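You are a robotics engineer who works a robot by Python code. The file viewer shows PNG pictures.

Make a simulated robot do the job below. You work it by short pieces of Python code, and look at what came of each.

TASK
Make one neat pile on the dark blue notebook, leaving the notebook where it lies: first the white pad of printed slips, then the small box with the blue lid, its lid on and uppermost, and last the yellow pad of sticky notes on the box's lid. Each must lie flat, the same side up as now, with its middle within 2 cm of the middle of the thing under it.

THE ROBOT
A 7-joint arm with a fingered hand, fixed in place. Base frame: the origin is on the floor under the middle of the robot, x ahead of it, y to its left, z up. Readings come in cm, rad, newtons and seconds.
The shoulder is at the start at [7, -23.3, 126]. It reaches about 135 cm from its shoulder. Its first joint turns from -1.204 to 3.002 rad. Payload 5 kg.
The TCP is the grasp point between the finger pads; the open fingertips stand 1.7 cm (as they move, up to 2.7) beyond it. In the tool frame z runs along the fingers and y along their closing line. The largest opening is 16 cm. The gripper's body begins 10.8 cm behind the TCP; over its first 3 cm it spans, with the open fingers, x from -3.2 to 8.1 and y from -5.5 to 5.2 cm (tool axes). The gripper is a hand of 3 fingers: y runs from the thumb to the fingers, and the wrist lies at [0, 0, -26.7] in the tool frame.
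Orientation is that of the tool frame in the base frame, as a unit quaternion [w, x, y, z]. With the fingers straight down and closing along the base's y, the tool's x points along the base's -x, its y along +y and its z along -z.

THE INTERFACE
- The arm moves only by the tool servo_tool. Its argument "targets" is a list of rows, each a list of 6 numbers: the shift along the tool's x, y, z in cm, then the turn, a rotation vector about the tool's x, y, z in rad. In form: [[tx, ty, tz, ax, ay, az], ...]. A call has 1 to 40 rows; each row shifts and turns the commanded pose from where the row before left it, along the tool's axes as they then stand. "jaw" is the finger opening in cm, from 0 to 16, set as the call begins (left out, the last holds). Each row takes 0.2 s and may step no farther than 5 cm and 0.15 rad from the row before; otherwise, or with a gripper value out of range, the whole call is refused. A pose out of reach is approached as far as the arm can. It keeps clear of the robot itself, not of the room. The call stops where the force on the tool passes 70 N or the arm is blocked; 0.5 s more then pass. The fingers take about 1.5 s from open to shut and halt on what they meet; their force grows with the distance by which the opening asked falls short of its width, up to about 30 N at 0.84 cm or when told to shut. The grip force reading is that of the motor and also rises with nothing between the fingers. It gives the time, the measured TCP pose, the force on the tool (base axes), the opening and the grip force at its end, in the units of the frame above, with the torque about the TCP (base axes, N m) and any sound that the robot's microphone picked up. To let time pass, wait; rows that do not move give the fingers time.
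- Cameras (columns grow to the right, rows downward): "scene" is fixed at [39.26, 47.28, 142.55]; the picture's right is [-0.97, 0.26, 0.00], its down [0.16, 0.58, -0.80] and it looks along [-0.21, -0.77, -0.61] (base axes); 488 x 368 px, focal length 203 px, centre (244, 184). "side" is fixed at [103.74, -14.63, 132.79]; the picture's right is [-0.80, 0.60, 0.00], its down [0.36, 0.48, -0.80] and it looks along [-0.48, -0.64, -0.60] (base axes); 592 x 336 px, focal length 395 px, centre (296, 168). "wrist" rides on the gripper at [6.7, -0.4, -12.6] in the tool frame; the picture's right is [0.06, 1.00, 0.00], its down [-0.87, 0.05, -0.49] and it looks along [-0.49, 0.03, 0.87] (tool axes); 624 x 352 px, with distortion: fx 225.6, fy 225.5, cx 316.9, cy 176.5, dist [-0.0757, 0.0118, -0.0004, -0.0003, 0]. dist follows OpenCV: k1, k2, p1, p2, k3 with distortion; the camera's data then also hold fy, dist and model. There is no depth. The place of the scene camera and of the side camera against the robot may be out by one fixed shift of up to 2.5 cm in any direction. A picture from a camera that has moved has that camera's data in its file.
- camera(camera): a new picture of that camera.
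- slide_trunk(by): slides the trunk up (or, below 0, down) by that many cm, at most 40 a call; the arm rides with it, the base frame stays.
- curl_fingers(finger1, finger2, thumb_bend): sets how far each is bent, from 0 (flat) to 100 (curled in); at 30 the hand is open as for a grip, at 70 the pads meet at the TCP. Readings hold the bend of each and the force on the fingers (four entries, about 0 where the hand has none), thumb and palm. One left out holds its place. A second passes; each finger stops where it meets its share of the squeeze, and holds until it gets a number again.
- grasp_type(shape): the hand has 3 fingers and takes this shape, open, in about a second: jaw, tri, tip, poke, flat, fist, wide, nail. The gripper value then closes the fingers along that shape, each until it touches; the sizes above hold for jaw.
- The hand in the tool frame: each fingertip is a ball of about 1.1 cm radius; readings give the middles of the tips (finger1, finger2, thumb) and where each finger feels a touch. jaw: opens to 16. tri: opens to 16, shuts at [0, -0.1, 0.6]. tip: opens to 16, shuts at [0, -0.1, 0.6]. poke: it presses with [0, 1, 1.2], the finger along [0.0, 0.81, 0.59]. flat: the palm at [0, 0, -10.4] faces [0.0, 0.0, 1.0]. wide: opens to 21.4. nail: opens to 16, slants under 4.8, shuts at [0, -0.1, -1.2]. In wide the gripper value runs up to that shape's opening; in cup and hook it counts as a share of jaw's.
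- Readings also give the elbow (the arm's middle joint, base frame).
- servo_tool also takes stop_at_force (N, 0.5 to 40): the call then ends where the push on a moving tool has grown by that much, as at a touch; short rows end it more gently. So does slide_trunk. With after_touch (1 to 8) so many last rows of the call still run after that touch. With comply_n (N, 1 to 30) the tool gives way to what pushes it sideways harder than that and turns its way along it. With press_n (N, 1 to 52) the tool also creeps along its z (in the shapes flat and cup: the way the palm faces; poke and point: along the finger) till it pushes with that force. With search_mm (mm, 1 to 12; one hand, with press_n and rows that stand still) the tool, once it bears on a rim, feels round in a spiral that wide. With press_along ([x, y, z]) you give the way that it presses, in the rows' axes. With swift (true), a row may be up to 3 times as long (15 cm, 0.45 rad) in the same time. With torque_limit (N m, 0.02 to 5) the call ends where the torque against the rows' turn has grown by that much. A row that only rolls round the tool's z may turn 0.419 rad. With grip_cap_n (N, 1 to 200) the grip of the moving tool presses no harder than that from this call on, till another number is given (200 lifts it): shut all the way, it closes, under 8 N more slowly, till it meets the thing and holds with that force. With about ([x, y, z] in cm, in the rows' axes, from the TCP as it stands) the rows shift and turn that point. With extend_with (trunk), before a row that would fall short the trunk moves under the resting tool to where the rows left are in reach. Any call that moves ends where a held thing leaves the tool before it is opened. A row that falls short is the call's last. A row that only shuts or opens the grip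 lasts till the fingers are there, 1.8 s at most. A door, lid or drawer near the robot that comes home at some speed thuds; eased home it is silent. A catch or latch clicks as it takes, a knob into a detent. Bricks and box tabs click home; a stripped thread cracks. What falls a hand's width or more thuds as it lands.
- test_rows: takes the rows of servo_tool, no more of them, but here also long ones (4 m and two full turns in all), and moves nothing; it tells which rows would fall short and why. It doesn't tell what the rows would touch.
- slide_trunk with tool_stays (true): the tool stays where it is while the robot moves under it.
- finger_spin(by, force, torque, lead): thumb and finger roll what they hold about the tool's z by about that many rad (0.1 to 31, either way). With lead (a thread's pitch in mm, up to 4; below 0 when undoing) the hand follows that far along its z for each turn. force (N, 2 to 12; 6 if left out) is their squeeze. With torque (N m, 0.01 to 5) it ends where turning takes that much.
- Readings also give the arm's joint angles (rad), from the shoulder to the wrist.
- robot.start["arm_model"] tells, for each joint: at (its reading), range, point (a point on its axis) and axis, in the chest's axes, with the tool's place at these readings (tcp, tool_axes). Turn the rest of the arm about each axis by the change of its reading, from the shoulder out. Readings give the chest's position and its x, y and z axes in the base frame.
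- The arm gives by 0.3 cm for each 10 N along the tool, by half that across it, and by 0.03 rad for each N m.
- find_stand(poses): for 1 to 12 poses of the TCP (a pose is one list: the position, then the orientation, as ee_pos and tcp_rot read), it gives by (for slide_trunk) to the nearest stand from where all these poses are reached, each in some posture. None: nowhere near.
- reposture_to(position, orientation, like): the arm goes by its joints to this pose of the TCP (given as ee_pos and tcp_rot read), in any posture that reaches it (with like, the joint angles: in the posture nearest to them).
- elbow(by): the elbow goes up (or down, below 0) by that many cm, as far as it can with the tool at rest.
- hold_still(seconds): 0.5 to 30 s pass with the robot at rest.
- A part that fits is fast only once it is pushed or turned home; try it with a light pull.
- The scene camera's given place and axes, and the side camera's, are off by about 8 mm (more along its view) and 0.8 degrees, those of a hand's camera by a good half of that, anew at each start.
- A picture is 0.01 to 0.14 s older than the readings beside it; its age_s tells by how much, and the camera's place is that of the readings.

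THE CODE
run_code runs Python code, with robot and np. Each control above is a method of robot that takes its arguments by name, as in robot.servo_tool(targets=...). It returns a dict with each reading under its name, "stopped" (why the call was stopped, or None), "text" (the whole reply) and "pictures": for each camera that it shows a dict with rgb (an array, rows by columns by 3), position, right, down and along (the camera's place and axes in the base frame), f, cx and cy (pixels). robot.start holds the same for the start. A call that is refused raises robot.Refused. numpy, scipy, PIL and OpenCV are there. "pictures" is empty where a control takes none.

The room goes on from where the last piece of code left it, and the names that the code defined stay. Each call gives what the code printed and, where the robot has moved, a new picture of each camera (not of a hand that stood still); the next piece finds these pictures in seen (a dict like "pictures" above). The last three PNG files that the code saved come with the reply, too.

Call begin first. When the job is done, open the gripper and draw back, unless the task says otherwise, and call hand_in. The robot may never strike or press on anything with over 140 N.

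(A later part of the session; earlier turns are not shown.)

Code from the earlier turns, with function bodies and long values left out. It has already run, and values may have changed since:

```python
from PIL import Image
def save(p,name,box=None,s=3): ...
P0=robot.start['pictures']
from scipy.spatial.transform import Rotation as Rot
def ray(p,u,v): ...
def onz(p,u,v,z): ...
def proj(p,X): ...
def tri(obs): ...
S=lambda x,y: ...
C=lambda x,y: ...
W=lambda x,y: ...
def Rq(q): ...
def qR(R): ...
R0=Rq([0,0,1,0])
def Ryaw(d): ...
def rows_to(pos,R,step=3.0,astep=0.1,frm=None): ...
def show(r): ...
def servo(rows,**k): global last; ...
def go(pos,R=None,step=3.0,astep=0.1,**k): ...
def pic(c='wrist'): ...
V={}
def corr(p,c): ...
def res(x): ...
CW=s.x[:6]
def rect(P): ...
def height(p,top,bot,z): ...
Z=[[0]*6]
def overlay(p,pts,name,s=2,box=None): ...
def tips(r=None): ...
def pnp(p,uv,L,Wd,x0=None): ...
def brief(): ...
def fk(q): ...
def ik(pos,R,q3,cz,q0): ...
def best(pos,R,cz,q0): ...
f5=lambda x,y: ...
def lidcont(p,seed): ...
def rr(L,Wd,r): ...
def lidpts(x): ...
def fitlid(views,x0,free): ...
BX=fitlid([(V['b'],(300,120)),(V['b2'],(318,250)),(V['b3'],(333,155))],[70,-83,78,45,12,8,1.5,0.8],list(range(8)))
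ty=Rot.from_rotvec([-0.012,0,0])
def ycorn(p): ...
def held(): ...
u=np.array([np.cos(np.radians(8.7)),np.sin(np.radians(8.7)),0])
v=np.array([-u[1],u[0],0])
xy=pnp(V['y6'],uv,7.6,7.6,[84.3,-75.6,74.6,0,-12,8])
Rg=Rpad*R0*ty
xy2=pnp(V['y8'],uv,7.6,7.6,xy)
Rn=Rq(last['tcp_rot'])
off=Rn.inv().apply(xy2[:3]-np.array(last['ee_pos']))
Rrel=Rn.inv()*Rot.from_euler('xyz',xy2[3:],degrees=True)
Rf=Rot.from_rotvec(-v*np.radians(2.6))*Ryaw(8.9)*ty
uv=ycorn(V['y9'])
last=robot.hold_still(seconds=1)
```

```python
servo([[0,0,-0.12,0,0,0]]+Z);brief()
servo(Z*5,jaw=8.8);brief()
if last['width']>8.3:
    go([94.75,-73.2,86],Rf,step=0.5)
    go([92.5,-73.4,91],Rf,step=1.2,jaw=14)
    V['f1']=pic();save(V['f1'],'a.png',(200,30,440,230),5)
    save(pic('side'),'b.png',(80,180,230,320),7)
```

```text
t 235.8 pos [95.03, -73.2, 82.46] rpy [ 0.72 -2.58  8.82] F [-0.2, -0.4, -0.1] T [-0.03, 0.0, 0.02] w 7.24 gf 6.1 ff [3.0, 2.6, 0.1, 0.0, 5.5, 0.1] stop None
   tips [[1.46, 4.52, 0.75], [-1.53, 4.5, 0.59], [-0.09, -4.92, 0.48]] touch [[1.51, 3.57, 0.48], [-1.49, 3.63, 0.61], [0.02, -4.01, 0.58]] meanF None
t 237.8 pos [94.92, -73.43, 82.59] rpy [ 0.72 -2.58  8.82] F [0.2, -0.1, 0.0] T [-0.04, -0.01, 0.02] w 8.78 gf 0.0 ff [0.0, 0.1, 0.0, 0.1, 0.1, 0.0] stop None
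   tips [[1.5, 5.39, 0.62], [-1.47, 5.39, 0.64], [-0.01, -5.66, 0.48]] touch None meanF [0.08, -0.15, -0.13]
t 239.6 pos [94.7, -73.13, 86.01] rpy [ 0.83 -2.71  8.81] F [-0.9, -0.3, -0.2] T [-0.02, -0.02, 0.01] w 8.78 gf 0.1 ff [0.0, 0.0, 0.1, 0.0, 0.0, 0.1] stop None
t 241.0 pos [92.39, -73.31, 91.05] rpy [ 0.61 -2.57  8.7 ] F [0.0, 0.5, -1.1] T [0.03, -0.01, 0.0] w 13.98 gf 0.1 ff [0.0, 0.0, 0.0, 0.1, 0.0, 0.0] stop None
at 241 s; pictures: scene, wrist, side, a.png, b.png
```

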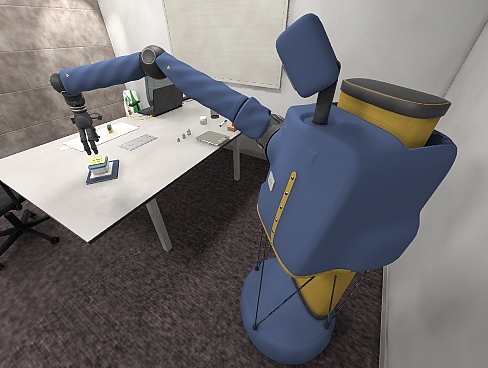

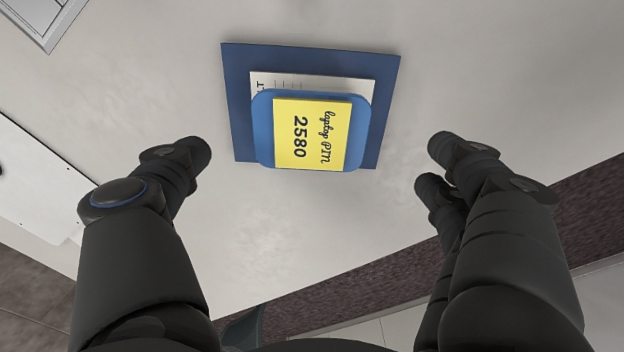

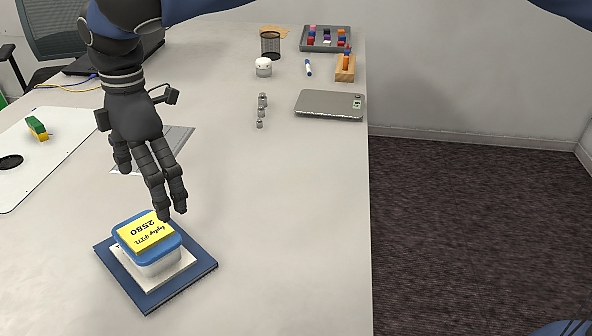

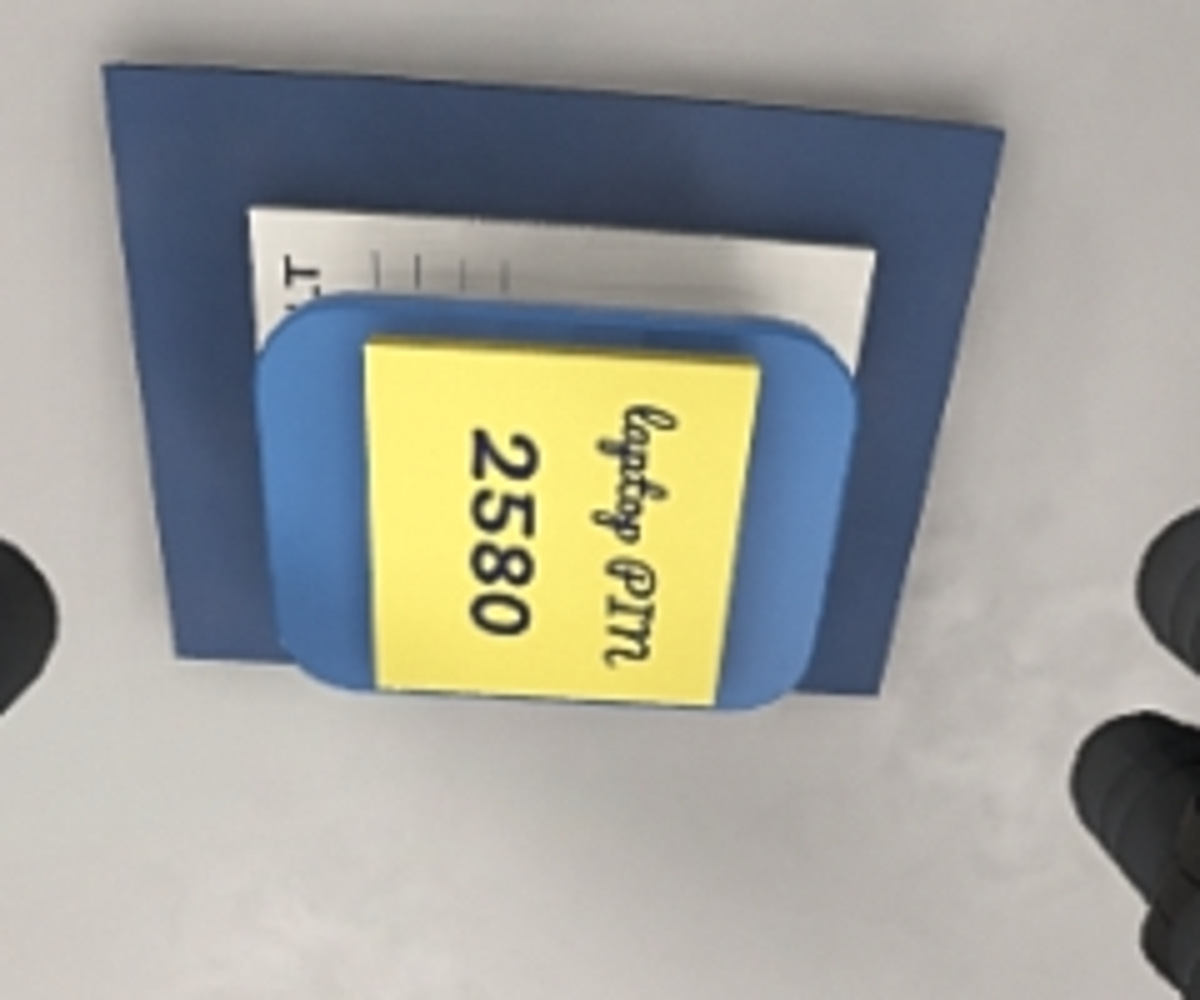

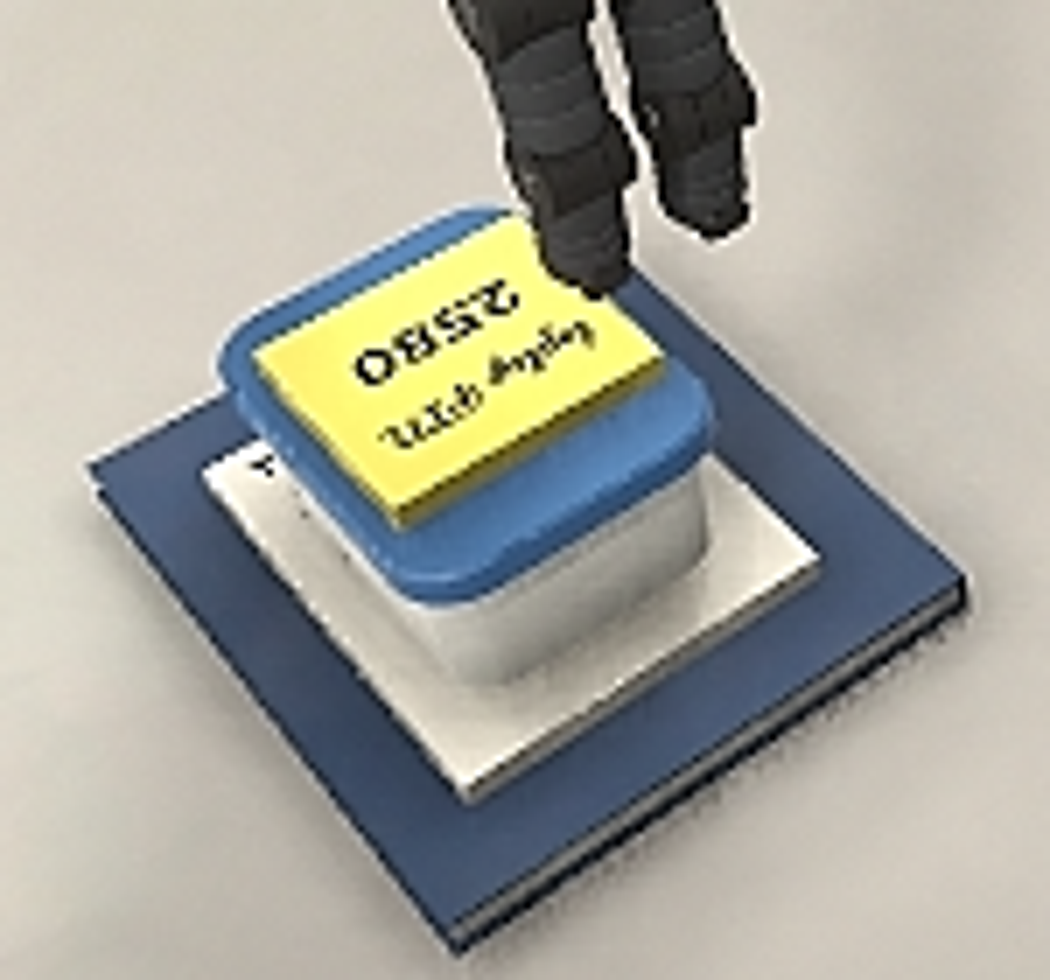

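```python
pf=corr(V['f1'],CW);g=lambda x,y:(200+x/5,30+y/5)
print('notebook');rect([onz(pf,*g(*p),74.3) for p in [(103,67),(1005,131),(879,695),(176,657)]])
a,b=[onz(pf,*g(*p),75.1) for p in [(249,209),(877,250)]];print('white',(a+b)/2+u*5.27,np.linalg.norm(a-b))
e=np.array([onz(pf,*g(*p),80.65) for p in [(262,480),(843,520),(560,310),(560,702)]])
print('lid',(e[:2]@v).mean()*v+(e[2:]@u).mean()*u, np.ptp(e[:2]@v),np.ptp(e[2:]@u))
print('yellow');rect([onz(pf,*g(*p),81.5) for p in [(365,344),(760,368),(714,705),(378,688)]])
go([82,-69,97],Ryaw(0),step=2.5,jaw=16)
go([48,-58,98],Ryaw(0),step=3)
last=robot.hold_still(seconds=2)
ps=pic('side')
Image.fromarray(np.vstack([P0['side']['rgb'],ps['rgb']]).astype(np.uint8)).resize((1184,1344),Image.BICUBIC).save('a.png')
save(ps,'b.png',(80,180,230,320),7)
save(pic('scene'),'c.png',(70,140,140,195),14)
```

```text
notebook
 centre [ 94.47 -73.75  74.3 ] sides [20.98 15.33 21.   15.45] ang [  98.76    8.74  -80.93 -171.33]
white [ 94.8  -73.36  75.1 ] 14.852520746605515
lid [ 94.75 -73.21   0.  ] 12.417464868943853 8.87712742251449
yellow
 centre [ 94.76 -73.16  81.5 ] sides [7.6  7.57 7.6  7.6 ] ang [  99.08    9.12  -80.72 -170.91]
t 242.6 pos [82.14, -69.1, 96.89] rpy [ 0.23 -0.    0.23] F [-0.1, 0.0, 0.2] T [0.01, 0.03, 0.0] w 16.02 gf 0.1 ff [0.0, 0.0, 0.1, 0.1, 0.0, 0.1] stop None
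t 245.5 pos [47.94, -58.04, 98.0] rpy [-0.23  0.    0.11] F [0.0, -0.2, 0.1] T [0.0, 0.03, 0.0] w 16.02 gf 0.0 ff [0.1, 0.0, 0.1, 0.0, 0.1, 0.0] stop None
at 248 s; pictures: scene, wrist, side, a.png, b.png, c.png
```

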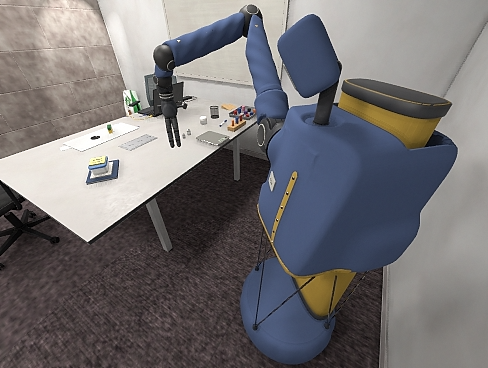

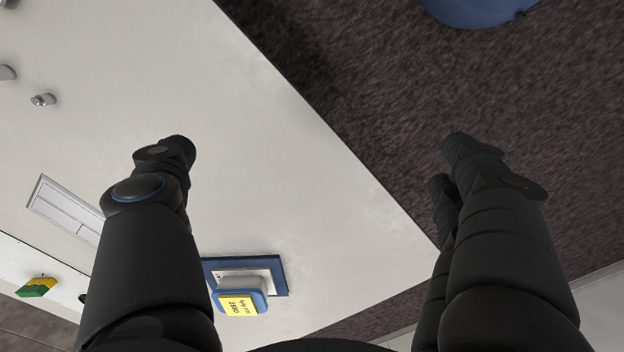

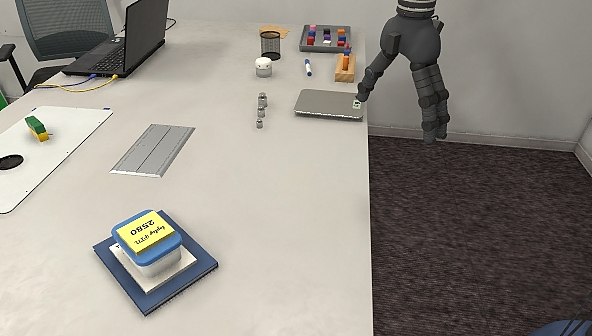

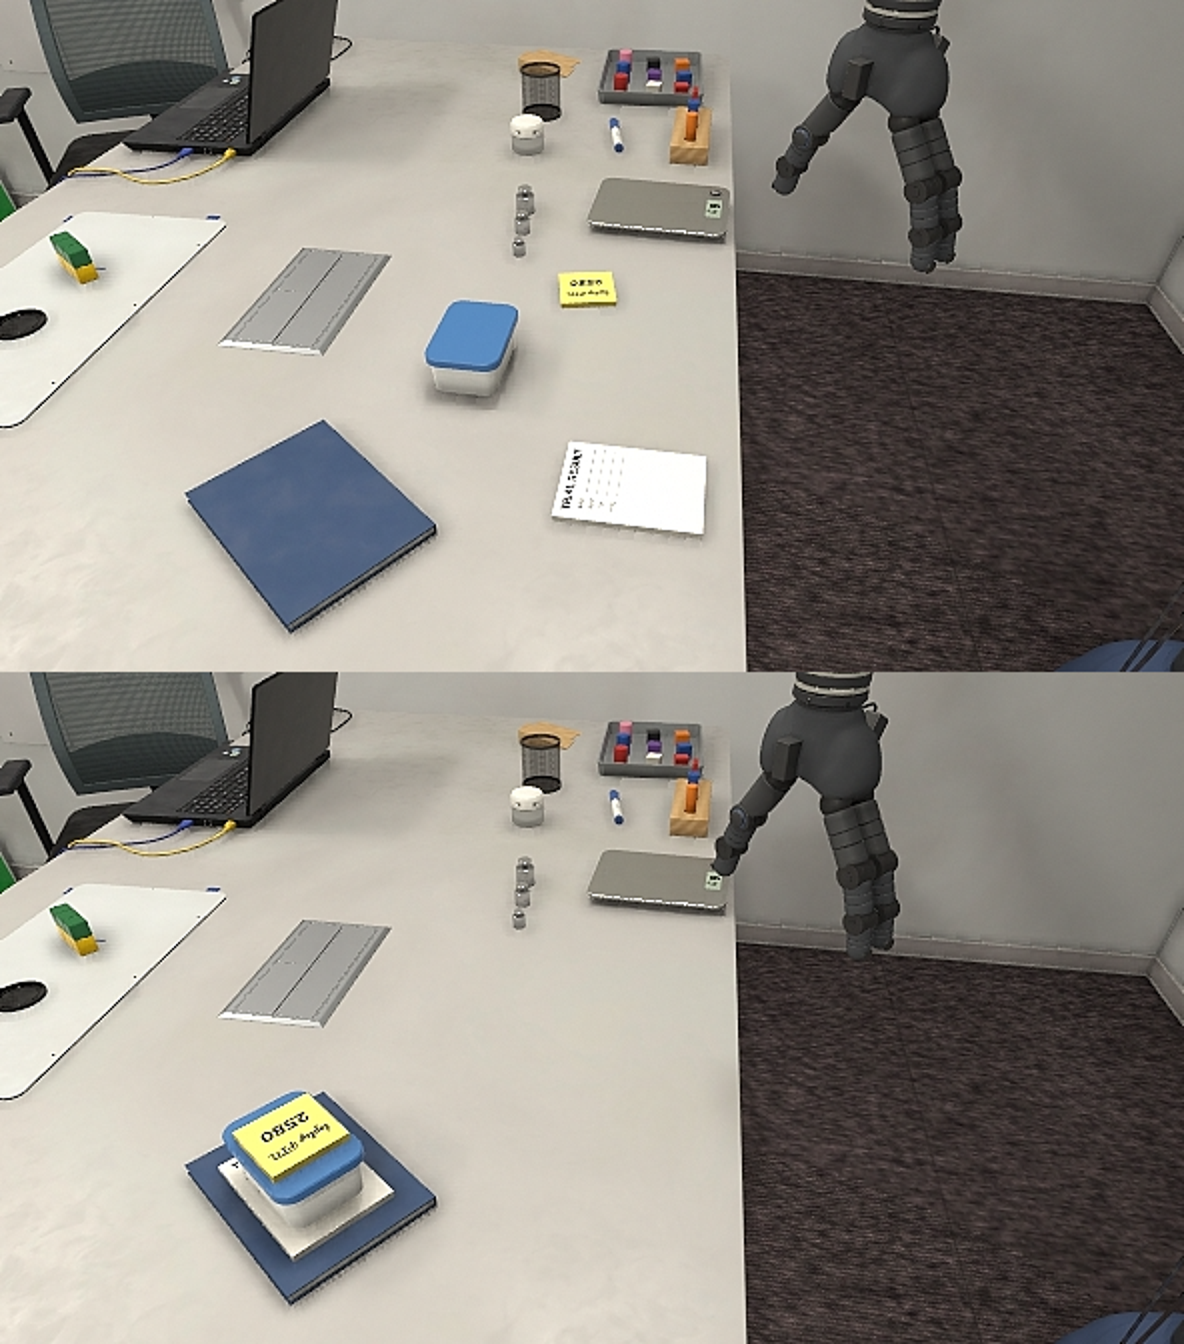

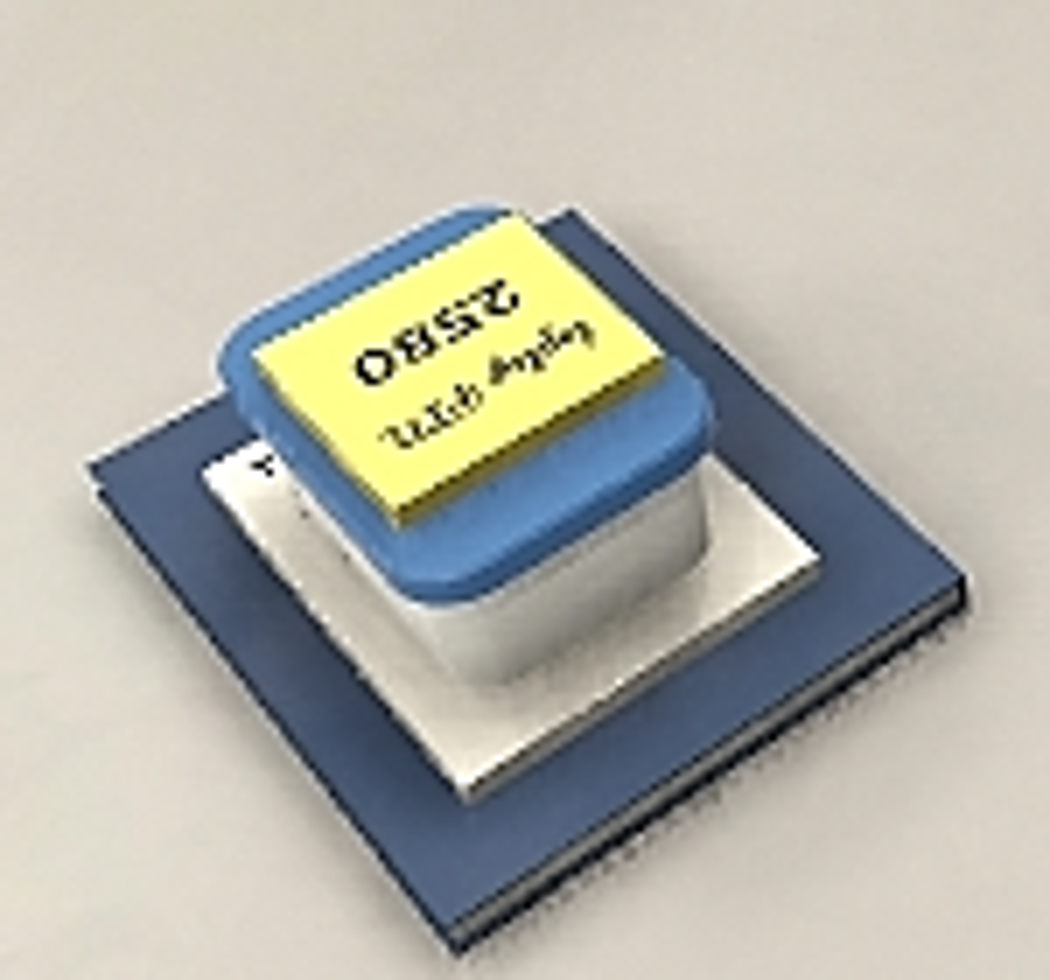

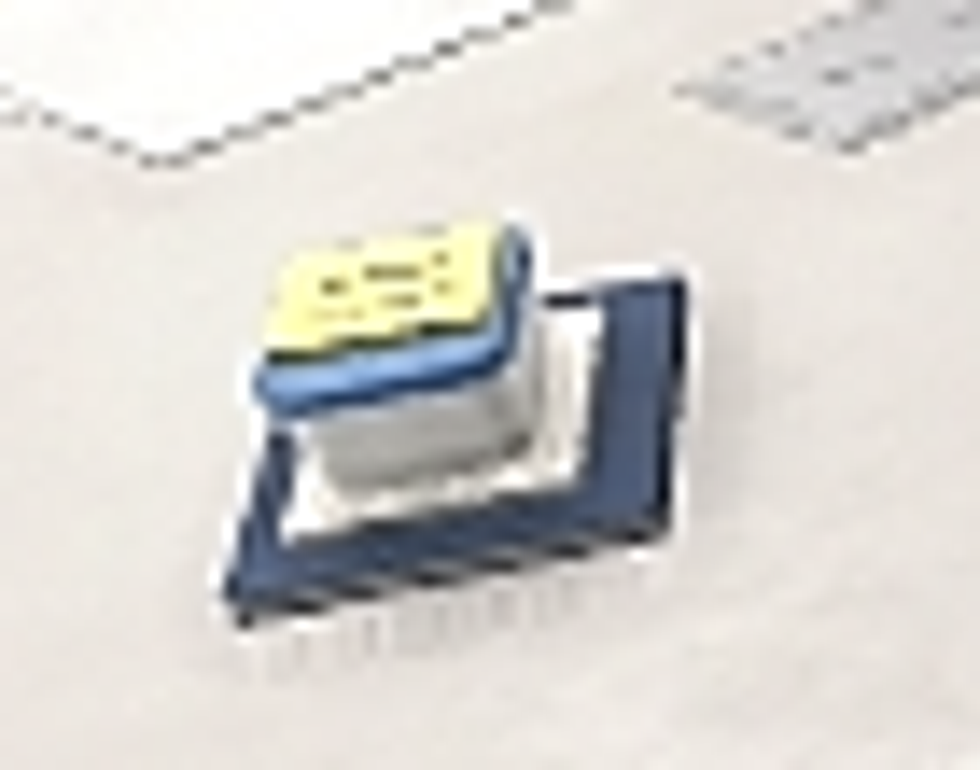

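Request:
hand_in()

```text
Handed in.
```

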